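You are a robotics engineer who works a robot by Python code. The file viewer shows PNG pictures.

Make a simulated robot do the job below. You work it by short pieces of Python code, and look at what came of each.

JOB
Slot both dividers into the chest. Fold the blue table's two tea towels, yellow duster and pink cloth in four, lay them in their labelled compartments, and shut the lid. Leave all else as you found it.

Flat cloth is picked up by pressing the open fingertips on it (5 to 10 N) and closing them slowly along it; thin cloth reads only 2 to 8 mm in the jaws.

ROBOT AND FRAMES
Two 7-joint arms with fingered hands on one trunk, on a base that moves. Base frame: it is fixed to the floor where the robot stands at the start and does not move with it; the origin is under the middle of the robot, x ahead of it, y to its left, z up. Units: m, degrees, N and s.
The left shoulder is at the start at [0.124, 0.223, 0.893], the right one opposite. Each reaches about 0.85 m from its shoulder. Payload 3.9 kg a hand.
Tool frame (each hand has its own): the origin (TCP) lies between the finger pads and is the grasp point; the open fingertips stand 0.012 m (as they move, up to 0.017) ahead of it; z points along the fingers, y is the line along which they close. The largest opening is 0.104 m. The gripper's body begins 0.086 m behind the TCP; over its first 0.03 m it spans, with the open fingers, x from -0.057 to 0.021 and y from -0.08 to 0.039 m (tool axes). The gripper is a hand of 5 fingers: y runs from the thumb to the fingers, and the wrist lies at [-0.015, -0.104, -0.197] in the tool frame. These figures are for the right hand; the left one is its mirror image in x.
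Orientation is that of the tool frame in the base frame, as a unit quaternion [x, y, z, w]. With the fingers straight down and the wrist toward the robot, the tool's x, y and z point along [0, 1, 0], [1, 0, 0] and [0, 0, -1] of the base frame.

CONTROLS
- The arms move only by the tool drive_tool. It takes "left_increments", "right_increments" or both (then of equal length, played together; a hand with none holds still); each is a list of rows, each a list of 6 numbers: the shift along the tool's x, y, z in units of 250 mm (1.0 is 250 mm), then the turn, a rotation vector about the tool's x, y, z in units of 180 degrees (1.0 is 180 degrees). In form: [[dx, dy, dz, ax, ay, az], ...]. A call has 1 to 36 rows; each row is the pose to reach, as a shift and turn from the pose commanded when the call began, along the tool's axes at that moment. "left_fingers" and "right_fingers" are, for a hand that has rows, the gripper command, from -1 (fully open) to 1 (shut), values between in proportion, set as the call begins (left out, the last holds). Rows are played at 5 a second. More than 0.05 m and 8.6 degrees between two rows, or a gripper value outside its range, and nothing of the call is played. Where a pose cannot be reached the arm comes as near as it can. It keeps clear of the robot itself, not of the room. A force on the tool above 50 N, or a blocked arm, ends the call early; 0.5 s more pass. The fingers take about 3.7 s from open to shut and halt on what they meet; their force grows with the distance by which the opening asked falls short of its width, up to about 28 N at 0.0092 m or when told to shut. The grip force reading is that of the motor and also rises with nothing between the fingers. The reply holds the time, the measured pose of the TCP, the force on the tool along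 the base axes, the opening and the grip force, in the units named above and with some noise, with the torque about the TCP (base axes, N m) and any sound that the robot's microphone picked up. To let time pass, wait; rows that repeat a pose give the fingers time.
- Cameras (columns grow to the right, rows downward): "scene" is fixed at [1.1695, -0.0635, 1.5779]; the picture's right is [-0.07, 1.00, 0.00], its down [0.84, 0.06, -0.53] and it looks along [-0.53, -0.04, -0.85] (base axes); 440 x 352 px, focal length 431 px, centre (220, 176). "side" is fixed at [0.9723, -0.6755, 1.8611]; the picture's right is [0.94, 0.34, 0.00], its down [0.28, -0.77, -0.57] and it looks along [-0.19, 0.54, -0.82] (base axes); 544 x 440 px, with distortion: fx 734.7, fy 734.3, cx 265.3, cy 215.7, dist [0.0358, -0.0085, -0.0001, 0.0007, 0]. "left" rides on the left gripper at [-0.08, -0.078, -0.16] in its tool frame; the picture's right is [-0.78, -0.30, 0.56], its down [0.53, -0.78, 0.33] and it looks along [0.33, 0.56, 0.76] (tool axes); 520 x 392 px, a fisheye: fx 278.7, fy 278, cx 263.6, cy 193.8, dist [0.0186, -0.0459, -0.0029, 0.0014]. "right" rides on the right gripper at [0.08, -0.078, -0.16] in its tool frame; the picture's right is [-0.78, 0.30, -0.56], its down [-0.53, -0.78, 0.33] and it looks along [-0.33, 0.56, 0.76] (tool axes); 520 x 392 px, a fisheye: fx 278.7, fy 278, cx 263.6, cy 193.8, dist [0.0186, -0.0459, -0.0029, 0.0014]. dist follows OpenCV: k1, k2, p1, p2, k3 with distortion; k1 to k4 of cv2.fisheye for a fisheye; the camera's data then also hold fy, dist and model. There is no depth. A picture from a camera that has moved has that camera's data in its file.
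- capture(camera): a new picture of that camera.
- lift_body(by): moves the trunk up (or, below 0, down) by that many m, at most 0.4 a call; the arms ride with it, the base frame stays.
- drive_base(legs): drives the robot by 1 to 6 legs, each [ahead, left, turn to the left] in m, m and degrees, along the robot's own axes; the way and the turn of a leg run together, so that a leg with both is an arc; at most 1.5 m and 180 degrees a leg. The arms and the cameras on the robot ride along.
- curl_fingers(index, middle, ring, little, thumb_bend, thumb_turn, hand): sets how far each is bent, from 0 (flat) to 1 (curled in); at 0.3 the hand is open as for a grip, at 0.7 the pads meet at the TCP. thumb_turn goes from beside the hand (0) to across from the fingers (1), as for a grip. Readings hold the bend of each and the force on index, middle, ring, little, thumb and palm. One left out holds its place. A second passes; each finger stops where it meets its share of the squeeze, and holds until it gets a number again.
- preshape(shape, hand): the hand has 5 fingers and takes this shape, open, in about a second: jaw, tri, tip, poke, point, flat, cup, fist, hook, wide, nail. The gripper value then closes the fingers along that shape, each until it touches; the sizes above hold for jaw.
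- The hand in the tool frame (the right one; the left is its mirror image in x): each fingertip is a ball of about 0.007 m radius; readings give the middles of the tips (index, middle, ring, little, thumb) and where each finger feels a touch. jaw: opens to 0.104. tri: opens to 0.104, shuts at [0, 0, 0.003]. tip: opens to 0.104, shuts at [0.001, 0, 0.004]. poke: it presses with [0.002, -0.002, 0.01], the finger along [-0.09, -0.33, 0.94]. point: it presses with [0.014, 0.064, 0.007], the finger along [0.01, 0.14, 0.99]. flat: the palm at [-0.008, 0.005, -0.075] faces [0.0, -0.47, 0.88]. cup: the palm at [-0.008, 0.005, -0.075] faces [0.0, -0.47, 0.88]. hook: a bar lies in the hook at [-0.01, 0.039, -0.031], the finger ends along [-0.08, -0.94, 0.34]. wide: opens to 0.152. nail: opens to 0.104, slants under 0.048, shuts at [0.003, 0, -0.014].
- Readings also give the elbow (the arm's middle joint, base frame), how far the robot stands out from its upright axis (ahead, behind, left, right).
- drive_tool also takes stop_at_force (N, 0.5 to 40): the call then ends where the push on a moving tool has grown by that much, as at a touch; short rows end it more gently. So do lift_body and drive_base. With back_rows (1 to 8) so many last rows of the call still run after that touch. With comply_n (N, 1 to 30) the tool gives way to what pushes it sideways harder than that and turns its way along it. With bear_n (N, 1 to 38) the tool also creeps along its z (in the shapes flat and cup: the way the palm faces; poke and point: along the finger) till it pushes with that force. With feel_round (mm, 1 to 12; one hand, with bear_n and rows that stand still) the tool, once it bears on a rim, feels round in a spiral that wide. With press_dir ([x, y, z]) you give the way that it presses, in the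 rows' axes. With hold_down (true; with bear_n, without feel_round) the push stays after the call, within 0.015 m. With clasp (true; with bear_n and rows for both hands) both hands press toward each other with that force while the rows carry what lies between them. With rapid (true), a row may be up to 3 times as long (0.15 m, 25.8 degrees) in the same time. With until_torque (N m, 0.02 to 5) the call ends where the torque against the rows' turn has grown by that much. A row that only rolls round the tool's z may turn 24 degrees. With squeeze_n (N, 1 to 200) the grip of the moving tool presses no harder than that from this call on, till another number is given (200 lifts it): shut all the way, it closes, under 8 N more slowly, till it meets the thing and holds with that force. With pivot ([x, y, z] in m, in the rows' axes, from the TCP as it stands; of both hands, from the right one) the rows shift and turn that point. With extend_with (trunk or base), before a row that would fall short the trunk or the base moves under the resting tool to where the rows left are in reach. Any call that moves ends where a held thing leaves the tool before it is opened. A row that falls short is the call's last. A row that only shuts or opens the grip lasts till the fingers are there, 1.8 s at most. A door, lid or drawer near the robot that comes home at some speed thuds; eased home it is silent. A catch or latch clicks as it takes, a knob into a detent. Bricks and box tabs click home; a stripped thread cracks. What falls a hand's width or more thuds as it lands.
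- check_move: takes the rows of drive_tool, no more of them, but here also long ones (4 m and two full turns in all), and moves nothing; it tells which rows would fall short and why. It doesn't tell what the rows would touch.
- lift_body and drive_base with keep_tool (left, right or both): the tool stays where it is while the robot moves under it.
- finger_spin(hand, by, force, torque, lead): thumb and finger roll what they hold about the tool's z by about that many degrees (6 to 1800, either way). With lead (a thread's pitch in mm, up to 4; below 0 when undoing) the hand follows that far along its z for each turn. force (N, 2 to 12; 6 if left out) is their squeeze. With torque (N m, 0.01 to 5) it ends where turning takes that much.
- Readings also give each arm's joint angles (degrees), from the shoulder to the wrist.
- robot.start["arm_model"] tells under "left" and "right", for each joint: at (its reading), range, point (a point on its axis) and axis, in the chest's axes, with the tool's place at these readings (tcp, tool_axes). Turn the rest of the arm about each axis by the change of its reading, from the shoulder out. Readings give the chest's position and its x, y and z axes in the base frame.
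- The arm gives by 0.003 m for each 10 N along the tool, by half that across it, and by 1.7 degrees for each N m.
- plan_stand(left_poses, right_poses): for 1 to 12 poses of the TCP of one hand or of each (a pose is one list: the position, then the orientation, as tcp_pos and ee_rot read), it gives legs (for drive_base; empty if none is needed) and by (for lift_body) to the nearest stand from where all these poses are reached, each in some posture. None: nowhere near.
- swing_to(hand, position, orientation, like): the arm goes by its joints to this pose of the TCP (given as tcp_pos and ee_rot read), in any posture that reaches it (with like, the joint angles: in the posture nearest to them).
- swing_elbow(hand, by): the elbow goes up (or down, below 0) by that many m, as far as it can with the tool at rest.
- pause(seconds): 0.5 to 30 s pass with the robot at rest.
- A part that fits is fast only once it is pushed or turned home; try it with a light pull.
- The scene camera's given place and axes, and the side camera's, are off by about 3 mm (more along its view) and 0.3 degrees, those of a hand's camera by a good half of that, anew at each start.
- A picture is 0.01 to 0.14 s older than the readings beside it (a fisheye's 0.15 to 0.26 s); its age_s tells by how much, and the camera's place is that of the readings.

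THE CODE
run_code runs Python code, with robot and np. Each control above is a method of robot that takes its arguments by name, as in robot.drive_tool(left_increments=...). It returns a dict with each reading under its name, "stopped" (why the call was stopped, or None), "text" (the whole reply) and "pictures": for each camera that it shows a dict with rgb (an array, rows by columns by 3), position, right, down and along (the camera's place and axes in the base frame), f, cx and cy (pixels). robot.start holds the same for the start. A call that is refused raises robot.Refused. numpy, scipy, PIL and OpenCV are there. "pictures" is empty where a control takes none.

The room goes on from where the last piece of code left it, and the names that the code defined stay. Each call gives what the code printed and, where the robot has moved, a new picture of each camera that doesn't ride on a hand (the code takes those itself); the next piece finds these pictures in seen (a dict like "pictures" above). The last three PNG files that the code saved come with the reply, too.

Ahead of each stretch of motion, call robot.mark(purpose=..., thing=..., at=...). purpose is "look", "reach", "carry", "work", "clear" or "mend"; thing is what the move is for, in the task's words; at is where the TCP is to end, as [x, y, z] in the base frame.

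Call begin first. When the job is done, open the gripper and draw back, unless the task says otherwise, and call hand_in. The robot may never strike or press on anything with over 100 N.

Request:
begin()

```text
The code runs in /workdir/runs/start0.
clock: 0.0
left_tcp_pos: [0.5809, 0.1425, 1.0308]
left_ee_rot: [0.708, 0.706, -0.001, -0.001]
left_contact_force: [0.0, 0.0, 0.0]
left_moment: [0.0, 0.0, 0.0]
left_opening: 0.1038
left_finger_force: 0.0
left_shape: jaw
left_bend: [0.3, 0.3, 0.3, 0.3, 0.3, 0.97]
left_finger forces: [0.0, 0.1, 0.0, 0.1, 0.0, 0.0]
left_fingertips: [[-0.0067, 0.0585, 0.0031], [0.0109, 0.0589, 0.0038], [0.028, 0.0593, 0.0006], [0.0428, 0.0565, -0.0193], [0.0005, -0.0589, 0.0021]]
left_joint angles: [153.1, 32.9, -82.9, 85.5, 91.3, -98.4, 52.8]
left_elbow: [0.343, 0.384, 1.076]
right_tcp_pos: [0.4502, -0.2274, 1.0312]
right_ee_rot: [0.707, 0.707, 0.0, -0.001]
right_contact_force: [0.0, 0.0, 0.0]
right_moment: [0.0, 0.0, 0.0]
right_opening: 0.1038
right_finger_force: 0.2
right_shape: jaw
right_bend: [0.3, 0.3, 0.3, 0.3, 0.3, 0.97]
right_finger forces: [0.0, 0.1, 0.1, 0.0, 0.0, 0.1]
right_fingertips: [[0.0055, 0.0577, 0.0034], [-0.0114, 0.0588, 0.0041], [-0.0274, 0.0589, -0.0001], [-0.0426, 0.0568, -0.0186], [-0.0002, -0.0588, 0.0017]]
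right_joint angles: [161.0, 53.2, -77.4, 108.2, -77.2, 107.6, -122.4]
right_elbow: [0.264, -0.474, 1.052]
trunk travel left (down, up): [-0.048, 0.344]
robot x, y, heading: [-0.0023, 0.0012, 0.0]
stands out: [0.66, 0.46, 0.46, 0.55]
chest position: [0.0899, -0.0004, 0.9083]
chest axes: [[0.9139, 0.0003, -0.406], [-0.0001, 1.0, 0.0005], [0.406, -0.0004, 0.9139]]
at 0 s; pictures: scene, side
```

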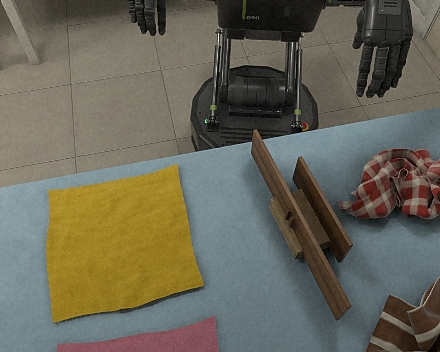

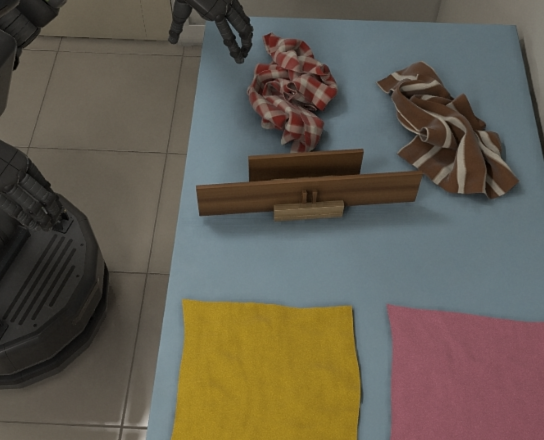

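```python
from PIL import Image
import json, pprint
def save(p,name,s=2):
    im=Image.fromarray(np.asarray(p['rgb']).astype(np.uint8))
    im=im.resize((im.width*s,im.height*s),Image.LANCZOS); im.save(name)
print([k for k in robot.start.keys()])
pprint.pprint(robot.start['arm_model'])
for c in ['left','right']:
    r=robot.capture(camera=c)
    p=r['pictures'][c]
    print({k:v for k,v in p.items() if k!='rgb'})
    save(p,c+'.png')
print({k:v for k,v in robot.start['pictures']['side'].items() if k!='rgb'})
print({k:v for k,v in robot.start['pictures']['scene'].items() if k!='rgb'})
print([m for m in dir(robot) if not m.startswith('_')])
```

```text
['stopped', 'text', 'clock', 'left_tcp_pos', 'left_ee_rot', 'left_contact_force', 'left_moment', 'left_opening', 'left_finger_force', 'left_shape', 'left_bend', 'left_finger forces', 'left_fingertips', 'left_joint angles', 'left_elbow', 'right_tcp_pos', 'right_ee_rot', 'right_contact_force', 'right_moment', 'right_opening', 'right_finger_force', 'right_shape', 'right_bend', 'right_finger forces', 'right_fingertips', 'right_joint angles', 'right_elbow', 'trunk travel left (down, up)', 'robot x, y, heading', 'stands out', 'chest position', 'chest axes', 'pictures', 'arm_model']
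{'left': {'at': [153.08, 32.93, -82.91, 85.52, 91.34, -98.38, 52.75],
          'axis': [[-0.0002, -1.0, 0.0005],
                   [-0.8931, 0.0004, 0.4498],
                   [-0.3777, -0.5439, -0.7494],
                   [0.9165, -0.104, -0.3864],
                   [-0.1613, 0.7877, -0.5946],
                   [-0.3874, -0.6047, -0.6959],
                   [-0.8745, 0.002, 0.4851]],
          'point': [[0.037, 0.154, -0.0003],
                    [0.037, 0.2235, -0.0003],
                    [0.0741, 0.277, 0.0733],
                    [0.1634, 0.385, 0.2559],
                    [0.1863, 0.3209, 0.3276],
                    [0.2195, 0.159, 0.4498],
                    [0.2676, 0.1589, 0.4232]],
          'range': [[-66.0, 170.0],
                    [-23.0, 147.0],
                    [-147.0, 147.0],
                    [2.0, 144.0],
                    [-164.0, 164.0],
                    [-115.0, 115.0],
                    [-172.0, 172.0]],
          'slides': [False, False, False, False, False, False, False],
          'tcp': [0.395, 0.1435, 0.3121],
          'tool_axes': [[0.0021, 1.0, -0.0004],
                        [0.9137, -0.0018, 0.4065],
                        [0.4065, -0.0012, -0.9137]]},
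 'right': {'at': [161.04, 53.23, -77.41, 108.16, -77.22, 107.59, -122.37],
           'axis': [[-0.0002, -1.0, 0.0005],
                    [0.9468, -0.0003, -0.3218],
                    [0.1925, -0.8008, 0.5671],
                    [-0.9803, -0.1302, 0.1488],
                    [-0.0169, 0.805, 0.593],
                    [-0.409, 0.5356, -0.7388],
                    [0.8748, -0.0001, -0.4844]],
           'point': [[0.0369, -0.1531, -0.0002],
                     [0.0369, -0.2226, -0.0001],
                     [0.0558, -0.3013, 0.0556],
                     [0.1009, -0.4733, 0.2018],
                     [0.1032, -0.4069, 0.2751],
                     [0.0997, -0.2414, 0.397],
                     [0.1478, -0.2414, 0.3704]],
           'range': [[-66.0, 170.0],
                     [-23.0, 147.0],
                     [-147.0, 147.0],
                     [2.0, 144.0],
                     [-164.0, 164.0],
                     [-115.0, 115.0],
                     [-172.0, 172.0]],
           'slides': [False, False, False, False, False, False, False],
           'tcp': [0.2754, -0.2264, 0.2594],
           'tool_axes': [[0.0002, 1.0, 0.0002],
                         [0.9134, -0.0003, 0.4072],
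                         [0.4072, 0.0001, -0.9134]]}}
{'position': array([0.5039, 0.0623, 1.1911]), 'right': array([-0.2991, -0.7749, -0.5568]), 'down': array([-0.7762,  0.537 , -0.3304]), 'along': array([ 0.555 ,  0.3334, -0.7621]), 'f': 278.7, 'cx': 263.6, 'cy': 193.8, 'fy': 278.0, 'dist': array([ 0.0186, -0.0459, -0.0029,  0.0014]), 'model': 'fisheye', 'age_s': 0.232}
{'position': array([ 0.3731, -0.1473,  1.1918]), 'right': array([ 0.2961, -0.7775,  0.5549]), 'down': array([-0.7778, -0.5334, -0.3325]), 'along': array([ 0.5545, -0.3331, -0.7626]), 'f': 278.7, 'cx': 263.6, 'cy': 193.8, 'fy': 278.0, 'dist': array([ 0.0186, -0.0459, -0.0029,  0.0014]), 'model': 'fisheye', 'age_s': 0.19}
{'position': array([ 0.9723, -0.6755,  1.8611]), 'right': array([0.9419, 0.3358, 0.    ]), 'down': array([ 0.2759, -0.7737, -0.5703]), 'along': array([-0.1915,  0.5372, -0.8214]), 'f': 734.7, 'cx': 265.3, 'cy': 215.7, 'fy': 734.3, 'dist': array([ 0.0358, -0.0085, -0.0001,  0.0007,  0.    ]), 'model': 'radial', 'age_s': 0.111}
{'position': array([ 1.1695, -0.0635,  1.5779]), 'right': array([-0.0697,  0.9976,  0.    ]), 'down': array([ 0.8438,  0.0589, -0.5334]), 'along': array([-0.5321, -0.0372, -0.8459]), 'f': 431.3, 'cx': 220.0, 'cy': 176.0, 'age_s': 0.096}
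['Refused', 'start']
at 0 s; pictures: left.png, right.png
```

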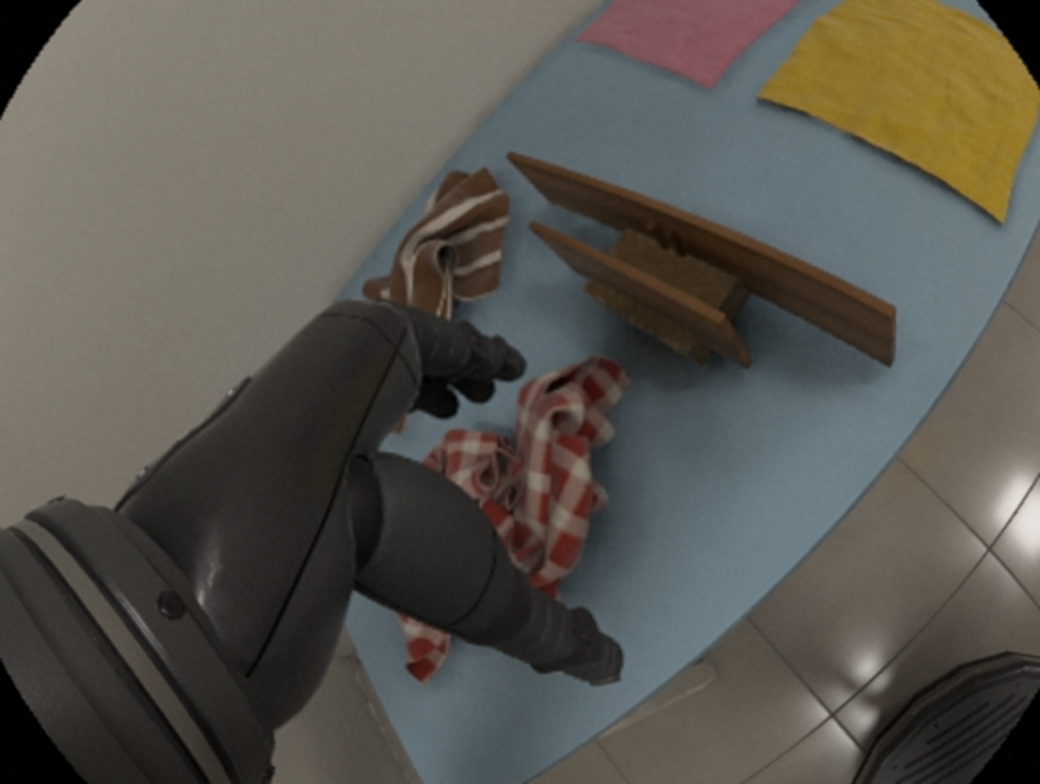

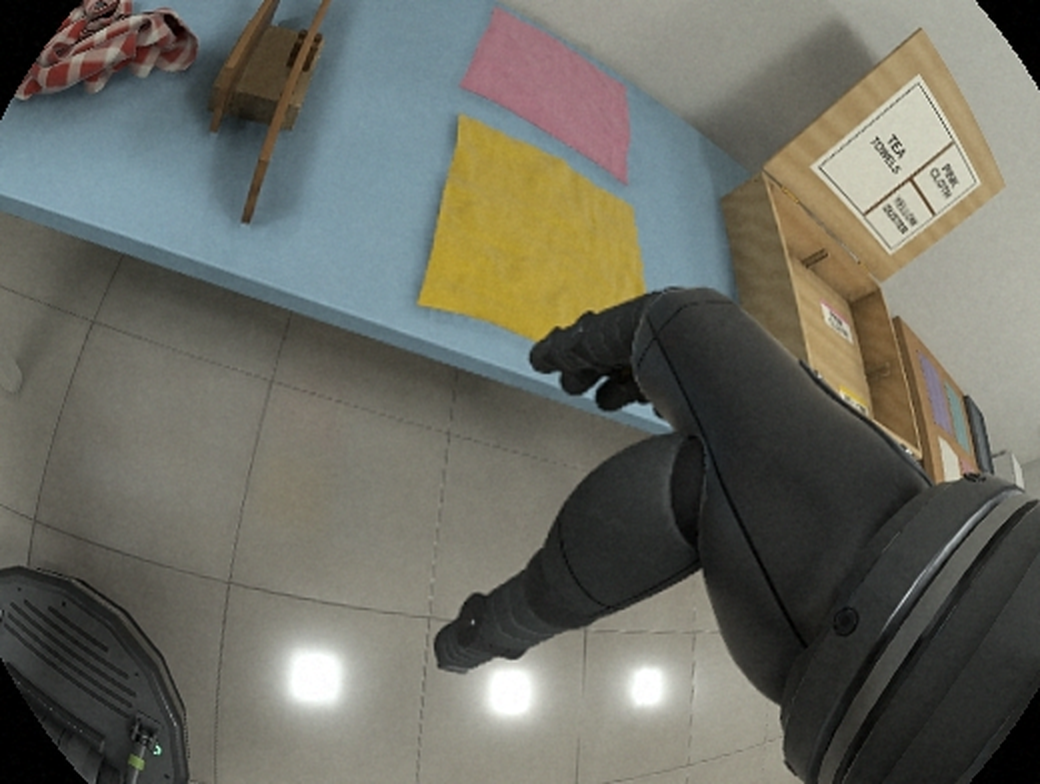

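```python
import cv2
from scipy.spatial.transform import Rotation as R
from scipy.optimize import least_squares
def K(p): return np.array([[p['f'],0,p['cx']],[0,p.get('fy',p['f']),p['cy']],[0,0,1.]])
def Rc(p):
    M=np.array([p['right'],p['down'],p['along']],float)
    u,s,vt=np.linalg.svd(M); return u@vt
def ray(p,uv):
    uv=np.array(uv,float).reshape(-1,1,2)
    m=p.get('model')
    if m=='fisheye':
        x=(uv[:,0,0]-p['cx'])/p['f']; y=(uv[:,0,1]-p['cy'])/p['fy']
        td=np.hypot(x,y); t=td.copy(); k=p['dist']
        for _ in range(30):
            f=t*(1+k[0]*t**2+k[1]*t**4+k[2]*t**6+k[3]*t**8)-td
            df=1+3*k[0]*t**2+5*k[1]*t**4+7*k[2]*t**6+9*k[3]*t**8
            t=t-f/df
        s=np.sin(t)/np.maximum(td,1e-9)
        d=np.c_[x*s,y*s,np.cos(t)]
    else:
        n=cv2.undistortPoints(uv,K(p),np.array(p['dist'],float) if m else None).reshape(-1,2)
        d=np.c_[n,np.ones(len(n))]
    d=d@Rc(p); d/=np.linalg.norm(d,axis=1)[:,None]
    return d if len(d)>1 else d[0]
def proj(p,X):
    X=np.array(X,float); sh=X.shape[:-1]; X=X.reshape(-1,3)
    c=(X-np.array(p['position']))@Rc(p).T
    m=p.get('model')
    if m=='fisheye':
        r=np.hypot(c[:,0],c[:,1]); t=np.arctan2(r,c[:,2]); k=p['dist']
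        td=t*(1+k[0]*t**2+k[1]*t**4+k[2]*t**6+k[3]*t**8)
        td=np.where(t>1.45,50,td)
        x=c[:,0]/np.maximum(r,1e-9)*td; y=c[:,1]/np.maximum(r,1e-9)*td
    else:
        x=c[:,0]/c[:,2]; y=c[:,1]/c[:,2]
        if m:
            k1,k2,p1,p2,k3=p['dist']; r2=x*x+y*y; g=1+k1*r2+k2*r2**2+k3*r2**3
            x,y=x*g+2*p1*x*y+p2*(r2+2*x*x), y*g+p1*(r2+2*y*y)+2*p2*x*y
        x=np.where(c[:,2]<0.01,50,x)
    return np.c_[p['f']*x+p['cx'],p.get('fy',p['f'])*y+p['cy']].reshape(sh+(2,))
def onz(p,uv,z):
    d=np.atleast_2d(ray(p,uv)); o=np.array(p['position'])
    X=o+d*((z-o[2])/d[:,2])[:,None]
    return X if len(X)>1 else X[0]
def tri(obs):
    A=np.zeros((3,3)); b=np.zeros(3)
    for p,uv in obs:
        d=ray(p,uv); M=np.eye(3)-np.outer(d,d); A+=M; b+=M@np.array(p['position'])
    X=np.linalg.solve(A,b)
    return X,[np.round(proj(p,X)-np.array(uv),1) for p,uv in obs]
def crop(p,box,name,s=5,grid=10):
    x0,y0,x1,y1=box
    im=np.asarray(p['rgb']).astype(np.uint8)[y0:y1,x0:x1]
    im=cv2.resize(im,None,fx=s,fy=s,interpolation=cv2.INTER_CUBIC).copy()
    if grid:
        for x in range((x0//grid+1)*grid,x1,grid):
            X=int((x-x0+.5)*s); cv2.line(im,(X,0),(X,8),(255,255,0),1)
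            if x%(2*grid)==0: cv2.putText(im,str(x),(X-12,20),0,0.4,(255,255,0),1)
        for y in range((y0//grid+1)*grid,y1,grid):
            Y=int((y-y0+.5)*s); cv2.line(im,(0,Y),(8,Y),(255,255,0),1)
            if y%(2*grid)==0: cv2.putText(im,str(y),(10,Y+4),0,0.4,(255,255,0),1)
    Image.fromarray(im).save(name)
np.set_printoptions(precision=4,suppress=True,linewidth=160)
S0=dict(robot.start['pictures'])
for c in ['left','right']: S0[c]=robot.capture(camera=c)['pictures'][c]
save(S0['scene'],'a.png',3); save(S0['side'],'b.png',2)
crop(S0['right'],(350,0,520,260),'c.png',5)
```

```text
at 0 s; pictures: a.png, b.png, c.png
```

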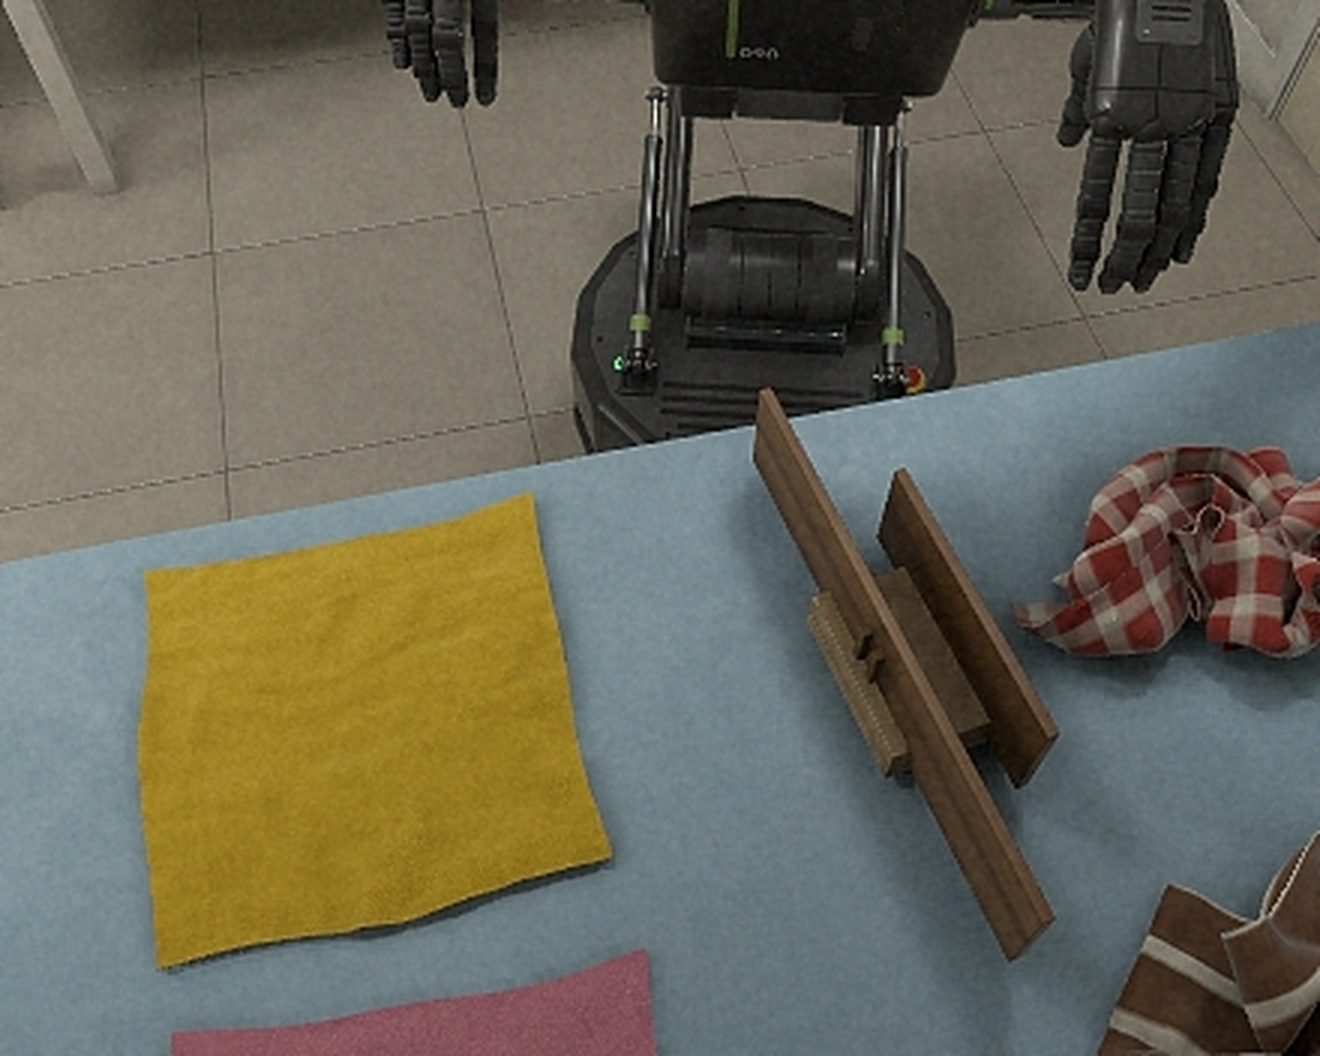

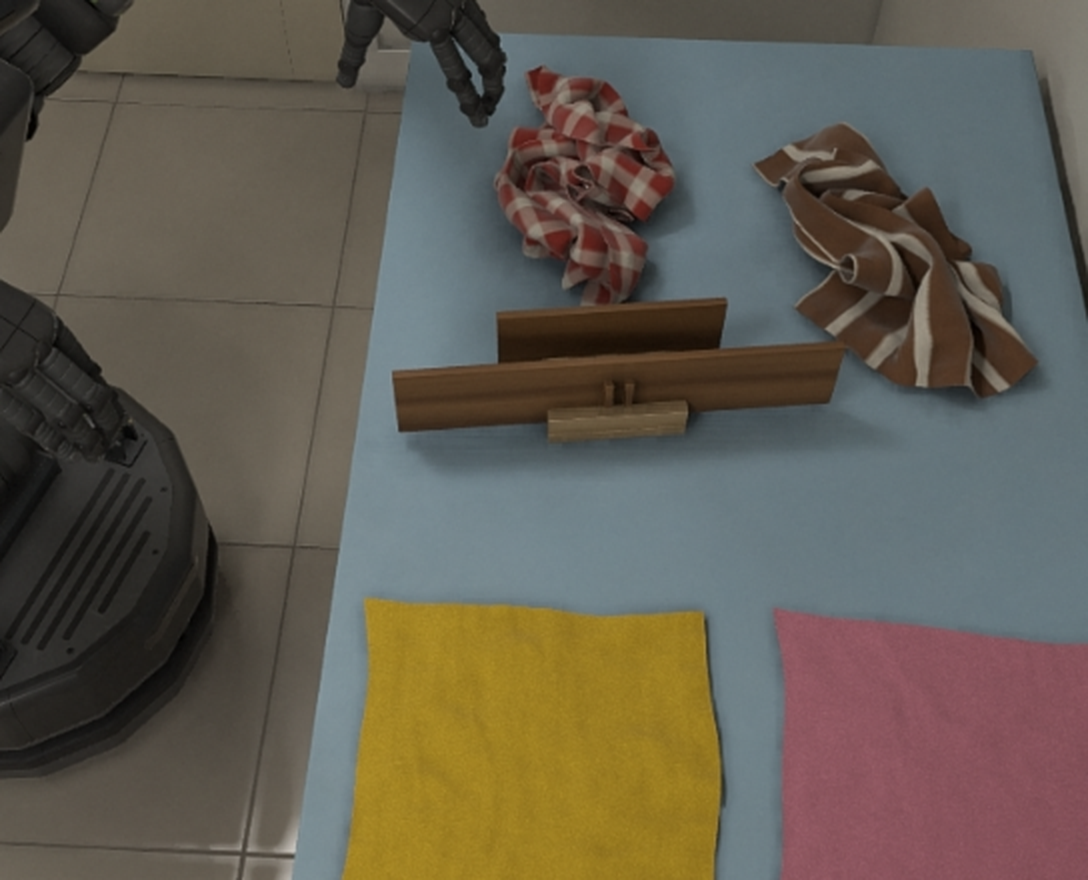

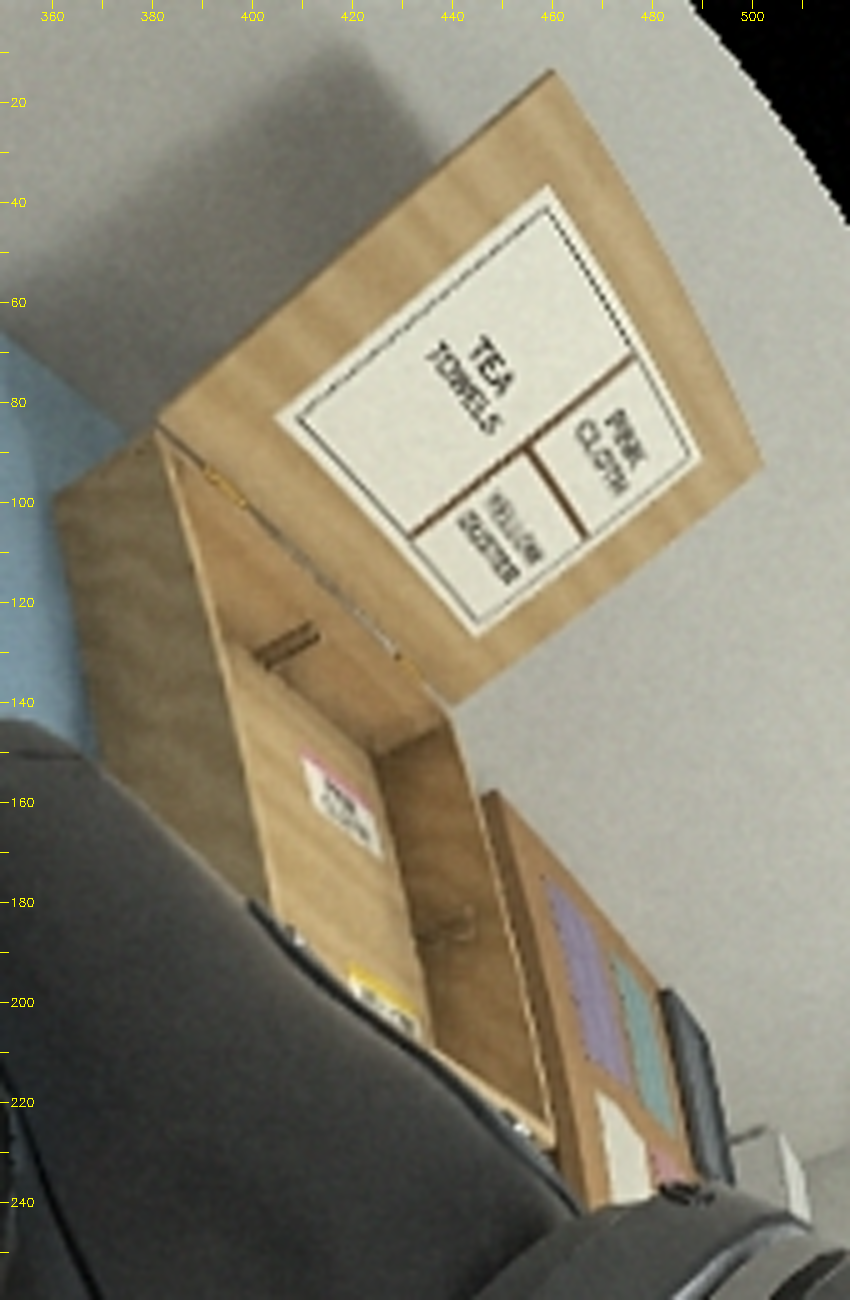

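```python
def U(x,y,s): return ((x+.5)/s-.5,(y+.5)/s-.5)
sc,sd,L,Rr=S0['scene'],S0['side'],S0['left'],S0['right']
for n,o in {
'Y near-left':[(sc,U(532,492,3)),(sd,U(366,598,2)),(Rr,U(419,304,2)),(L,U(1002,223,2))],
'Y far-left':[(sc,U(611,856,3)),(sd,U(704,613,2)),(Rr,U(460,114,2)),(L,U(758,97,2))],
'P near-left':[(sc,U(647,949,3)),(sd,U(775,609,2)),(Rr,U(461,86,2)),(L,U(710,88,2))],
'long top near':[(sc,U(766,390,3)),(sd,U(392,372,2)),(L,U(893,311,2))],
'long top far':[(sc,U(1050,920,3)),(sd,U(844,344,2)),(L,U(510,155,2))],
'long bot near':[(sc,U(754,461,3)),(sd,U(399,432,2)),(L,U(890,365,2))],
'long bot far':[(sc,U(1010,960,3)),(sd,U(831,403,2))],
'short top near':[(sc,U(900,470,3)),(sd,U(497,313,2)),(L,U(722,318,2))],
'short top far':[(sc,U(1054,737,3)),(sd,U(726,299,2)),(L,U(532,225,2))],
'short bot near':[(sc,U(880,539,3)),(L,U(748,365,2))],
}.items():
    print(n,*tri(o))
```

```text
Y near-left [ 0.6582 -0.1898  0.8091] [array([ 1. , -1.1]), array([0.2, 2.2]), array([-1.5, -0.1]), array([-0.1, -1.7])]
Y far-left [ 0.9183 -0.1114  0.8078] [array([ 0.1, -1.6]), array([0. , 2.6]), array([-0.9, -0.4]), array([-1.3, -0.6])]
P near-left [ 0.9718 -0.0865  0.8059] [array([-0.5, -1.6]), array([0.8, 2.2]), array([-1.3, -0.7]), array([-0.4, -0.5])]
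long top near [ 0.6215 -0.0295  0.8954] [array([ 0.9, -1.5]), array([0.5, 2.1]), array([-0.8, -0.2])]
long top far [0.9642 0.1266 0.8917] [array([-0.8, -1.5]), array([0.4, 2. ]), array([-2. ,  0.4])]
long bot near [ 0.6222 -0.0308  0.812 ] [array([ 1.5, -1. ]), array([0.7, 1.6]), array([ 0.9, -0.6])]
long bot far [0.9671 0.1246 0.8155] [array([ 0.4, -0.8]), array([0.6, 0.7])]
short top near [0.681  0.0576 0.8954] [array([ 0.5, -1.6]), array([0.4, 2.2]), array([-1.6,  0.1])]
short top far [0.8591 0.1395 0.8921] [array([ 0.1, -1.6]), array([0.4, 2.5]), array([-1.9,  0.3])]
short bot near [0.6843 0.0565 0.8103] [array([0.4, 0.1]), array([ 0.4, -0.2])]
at 0 s; pictures: none, as the robot has not moved
```

```python
zt=0.803
e=[onz(sc,U(0,563,3),zt),onz(sc,U(1319,322,3),zt),onz(sd,U(413,36,2),zt),onz(sd,U(294,879,2),zt),onz(sd,U(1031,50,2),zt),onz(Rr,U(0,193,2),zt),onz(Rr,U(660,415,2),zt),onz(Rr,U(640,85,2),zt),onz(Rr,U(745,163,2),zt)]
print(np.array(e))
for a,b in [(0,1),(3,2),(6,5),(2,4)]:
    d=e[b]-e[a]; print(np.degrees(np.arctan2(d[1],d[0])))
```

```text
[[ 0.742  -0.5549  0.803 ]
 [ 0.4537  0.4059  0.803 ]
 [ 0.4319  0.4621  0.803 ]
 [ 0.6964 -0.4111  0.803 ]
 [ 1.0593  0.6595  0.803 ]
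 [ 0.5169  0.1856  0.803 ]
 [ 0.7275 -0.4774  0.803 ]
 [ 1.3639 -0.3109  0.803 ]
 [ 1.4617 -0.5998  0.803 ]]
106.70488265900549
106.85247032757933
107.62506712877865
17.464794516131406
at 0 s; pictures: none, as the robot has not moved
```

```python
TH=np.radians(17.0)
RT=R.from_euler('z',TH).as_matrix()
def W(p): return np.array(p,float)@RT.T     # table frame -> base
def T(p): return np.array(p,float)@RT       # base -> table frame
def ortho(p,ur,vr,z,name=None,res=0.001,grid=0.05,marks=None,ret=False):
    us=np.arange(ur[1],ur[0],-res); vs=np.arange(vr[1],vr[0],-res)
    UU,VV=np.meshgrid(us,vs,indexing='ij')
    X=W(np.stack([UU,VV,np.full_like(UU,z)],-1))
    uv=proj(p,X).astype(np.float32)
    im=cv2.remap(np.asarray(p['rgb']).astype(np.uint8),uv[...,0],uv[...,1],cv2.INTER_CUBIC)
    raw=im.copy()
    if grid:
        ov=im.copy()
        for u in np.arange(np.ceil(ur[0]/grid)*grid,ur[1],grid):
            y=int(round((ur[1]-u)/res)); cv2.line(ov,(0,y),(im.shape[1],y),(255,255,255),1)
        for v in np.arange(np.ceil(vr[0]/grid)*grid,vr[1],grid):
            x=int(round((vr[1]-v)/res)); cv2.line(ov,(x,0),(x,im.shape[0]),(255,255,255),1)
        im=cv2.addWeighted(ov,0.25,im,0.75,0)
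        for u in np.arange(np.ceil(ur[0]/grid)*grid,ur[1],grid):
            y=int(round((ur[1]-u)/res)); cv2.putText(im,'%.2f'%u,(2,y-2),0,0.4,(255,255,0),1)
        for v in np.arange(np.ceil(vr[0]/grid)*grid,vr[1],grid):
            x=int(round((vr[1]-v)/res)); cv2.putText(im,'%.2f'%v,(x-16,12),0,0.36,(255,255,0),1)
    for m in (marks or []):
        cv2.circle(im,(int(round((vr[1]-m[1])/res)),int(round((ur[1]-m[0])/res))),3,(0,255,0),1)
    if name: Image.fromarray(im).save(name)
    return raw if ret else im
ortho(sd,(0.45,1.3),(-0.8,0.4),zt,'a.png')
ortho(Rr,(0.45,1.4),(-1.5,0.0),zt,'b.png',res=0.00125)
ortho(sc,(0.45,1.3),(-0.8,0.4),zt,'c.png');
```

```text
at 0 s; pictures: a.png, b.png, c.png
```

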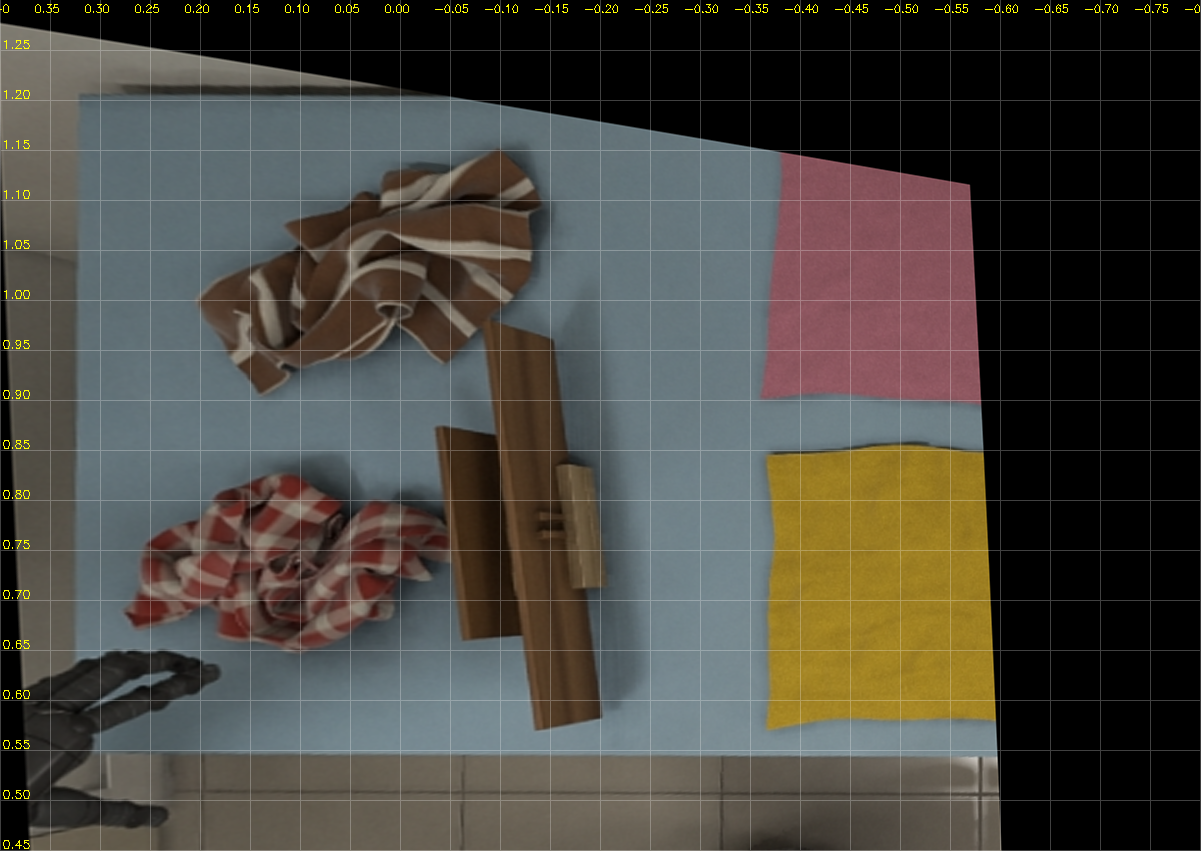

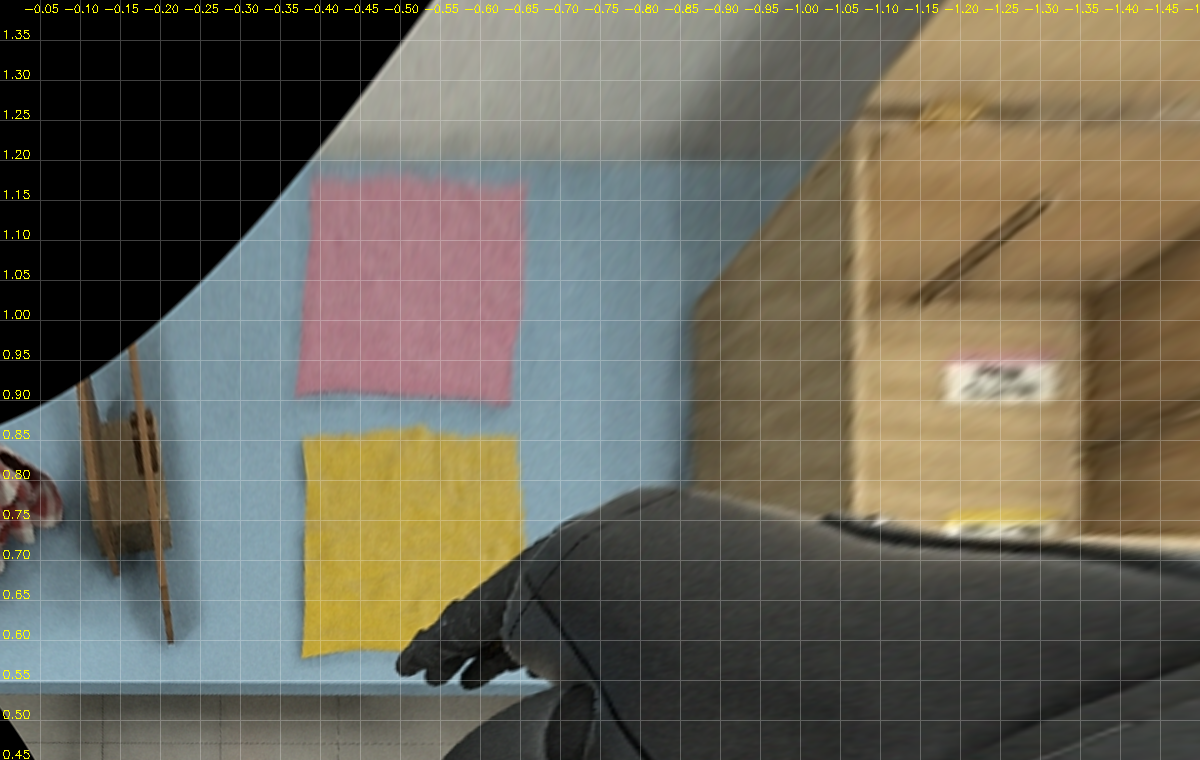

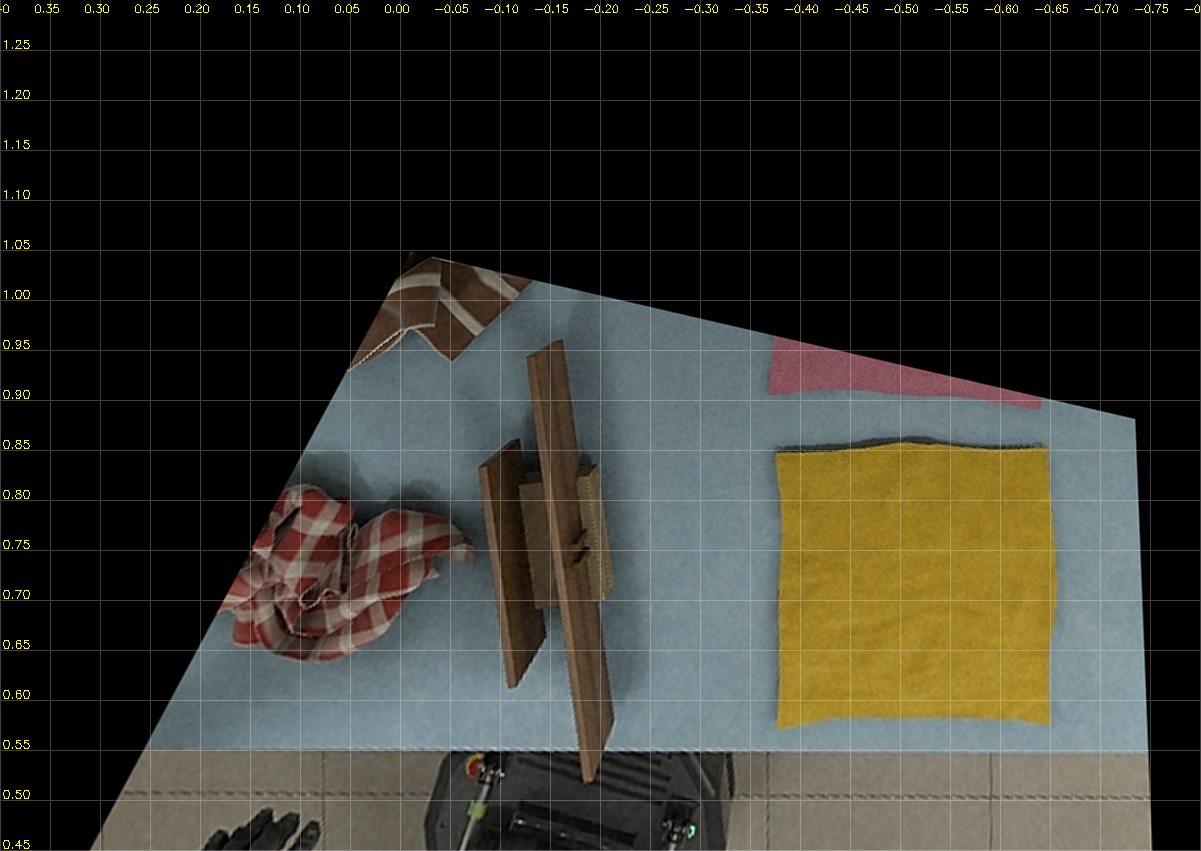

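```python
ims=[ortho(p,(-1.0,1.2),(-1.8,1.0),0.0,None,res=0.004,grid=0.2) for p in (sc,sd,L,Rr)]
Image.fromarray(np.vstack([np.hstack(ims[:2]),np.hstack(ims[2:])])).save('a.png')
AM=robot.start['arm_model']
def fk(side,q,chest_p,chest_R,full=False):
    m=AM[side]; Rm=np.eye(3); t=np.zeros(3); pts=[]; axs=[]
    for i in range(7):
        a=np.array(m['axis'][i]); a=a/np.linalg.norm(a); p=np.array(m['point'][i])
        pts.append(Rm@p+t); axs.append(Rm@a)
        Ri=R.from_rotvec(a*np.radians(q[i]-m['at'][i])).as_matrix()
        t=t+Rm@(p-Ri@p); Rm=Rm@Ri
    tcp=Rm@np.array(m['tcp'])+t; Rt=Rm@np.array(m['tool_axes']).T
    P=chest_R@tcp+chest_p; Q=chest_R@Rt
    if full: return P,Q,np.array(pts)@chest_R.T+chest_p,np.array(axs)@chest_R.T
    return P,Q
st=robot.start
cp=np.array(st['chest position']); cR=np.array(st['chest axes']).T
for s in ['left','right']:
    print(fk(s,st[s+'_joint angles'],cp,cR,True)[2])
```

```text
[[0.1236 0.1536 0.8931]
 [0.1236 0.2231 0.8931]
 [0.1874 0.2765 0.9454]
 [0.3431 0.3844 1.0762]
 [0.3931 0.3203 1.1324]
 [0.473  0.1583 1.2305]
 [0.5062 0.1583 1.1867]]
[[ 0.1236 -0.1535  0.8931]
 [ 0.1236 -0.223   0.8931]
 [ 0.1636 -0.3017  0.9363]
 [ 0.2643 -0.4736  1.0515]
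 [ 0.2961 -0.4072  1.1175]
 [ 0.3423 -0.2416  1.2303]
 [ 0.3754 -0.2416  1.1864]]
at 0 s; pictures: a.png
```

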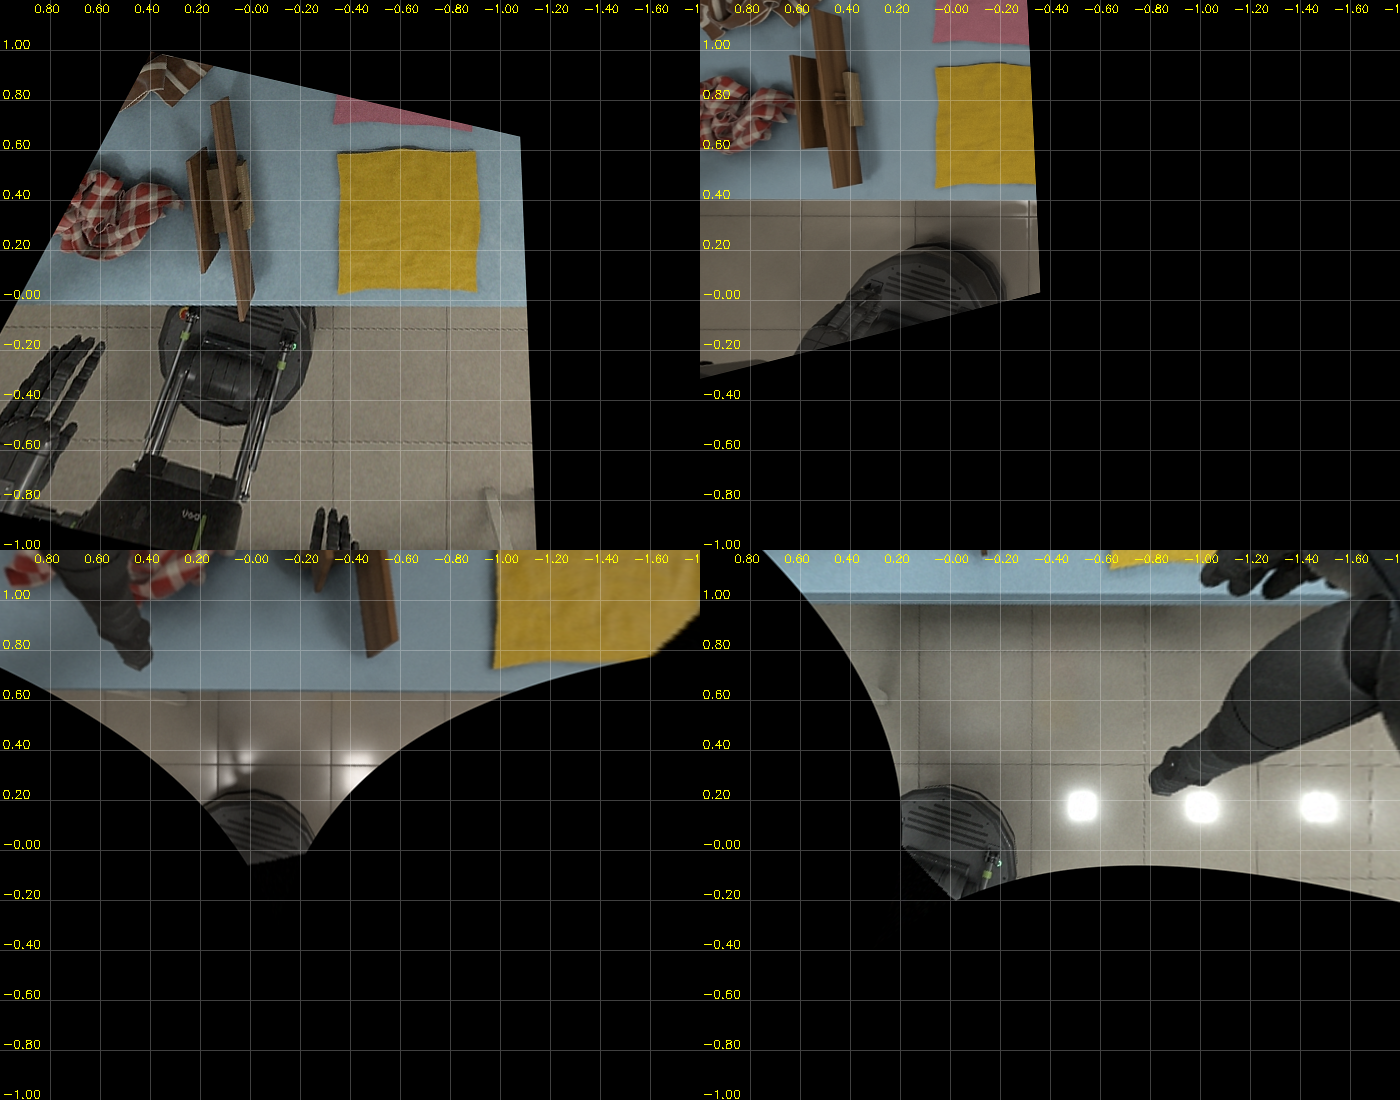

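```python
def cap(c,n=4):
    ps=[robot.capture(camera=c)['pictures'][c] for _ in range(n)]
    p=dict(ps[-1]); p['rgb']=np.mean([np.asarray(q['rgb'],float) for q in ps],0).round().astype(np.uint8)
    for k in ['position','right','down','along']: p[k]=np.mean([q[k] for q in ps],0)
    return p
S0={c:cap(c,6) for c in ['scene','side','left','right']}
sc,sd,L,Rr=S0['scene'],S0['side'],S0['left'],S0['right']
crop(sc,(235,120,365,330),'a.png',6)
crop(sd,(185,135,435,235),'b.png',6)
crop(L,(245,65,460,195),'c.png',6)
```

```text
at 0 s; pictures: a.png, b.png, c.png
```

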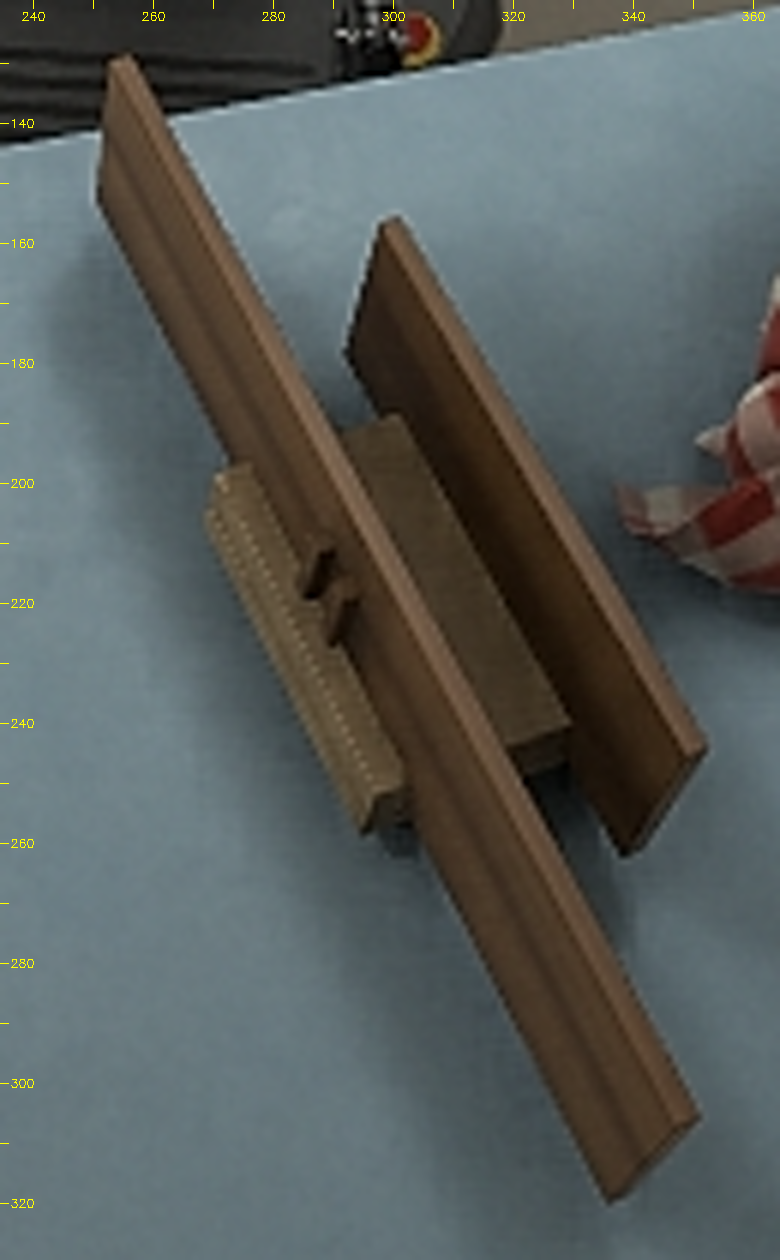

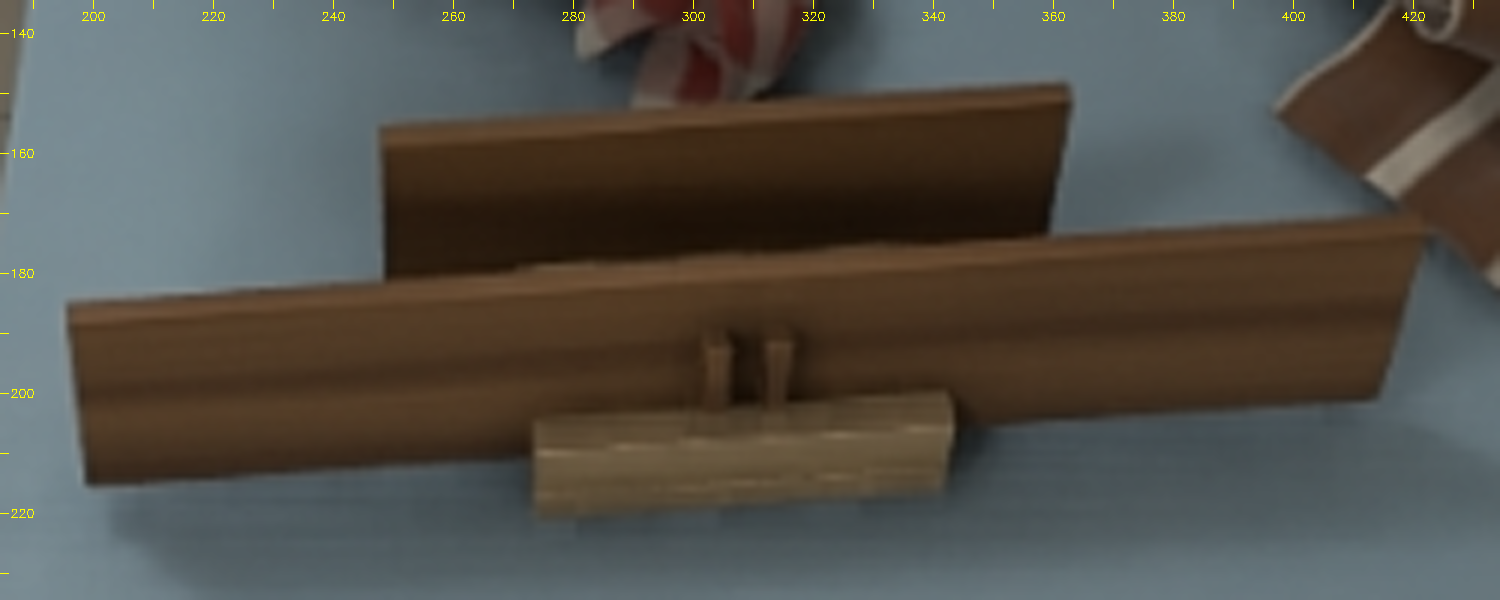

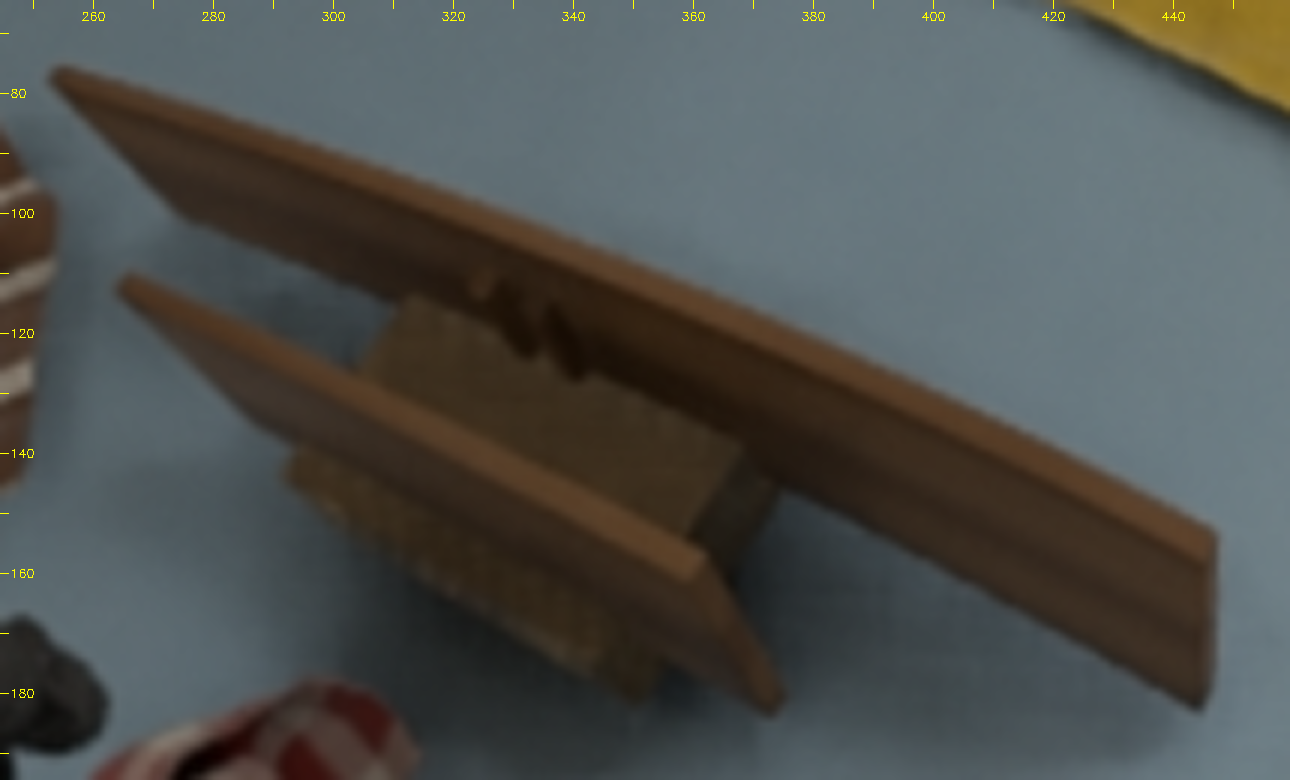

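```python
def C(box,s): return lambda X,Y:(X/s+box[0]-.5,Y/s+box[1]-.5)
a=C((235,120),6); b=C((185,135),6); c=C((245,65),6)
# corner code: (end: -1 near/+1 far, side:+1 left/-1 right, top 1/bottom 0)
obsD=[('scene',0,(-1,-1,1),a(108,57)),('scene',0,(-1,1,1),a(131,53)),('scene',0,(-1,-1,0),a(96,200)),('scene',0,(1,-1,1),a(679,1124)),('scene',0,(1,1,1),a(702,1117)),('scene',0,(1,-1,0),a(610,1204)),
('scene',1,(-1,-1,1),a(380,220)),('scene',1,(-1,1,1),a(401,215)),('scene',1,(-1,-1,0),a(344,354)),('scene',1,(1,-1,1),a(686,754)),('scene',1,(1,1,1),a(708,747)),('scene',1,(1,-1,0),a(622,859)),
('side',0,(-1,1,1),b(66,302)),('side',0,(-1,-1,1),b(67,326)),('side',0,(-1,-1,0),b(85,487)),('side',0,(1,1,1),b(1421,212)),('side',0,(1,-1,1),b(1426,236)),('side',0,(1,-1,0),b(1379,400)),
('side',1,(-1,1,1),b(379,127)),('side',1,(-1,-1,1),b(380,150)),('side',1,(1,1,1),b(1069,83)),('side',1,(1,-1,1),b(1073,102)),
('left',0,(1,-1,1),c(62,66)),('left',0,(1,1,1),c(47,78)),('left',0,(1,1,0),c(185,220)),('left',0,(-1,-1,1),c(1217,533)),('left',0,(-1,1,1),c(1208,564)),('left',0,(-1,1,0),c(1200,713)),
('left',1,(1,-1,1),c(130,271)),('left',1,(1,1,1),c(115,290)),('left',1,(1,1,0),c(257,428)),('left',1,(-1,-1,1),c(707,553)),('left',1,(-1,1,1),c(691,582)),('left',1,(-1,1,0),c(769,718)),('left',1,(-1,-1,0),c(787,695))]
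crop(Rr,(90,0,190,125),'a.png',8)
crop(sc,(35,150,230,352),'b.png',6)
crop(Rr,(200,0,340,180),'c.png',6)
```

```text
at 0 s; pictures: a.png, b.png, c.png
```

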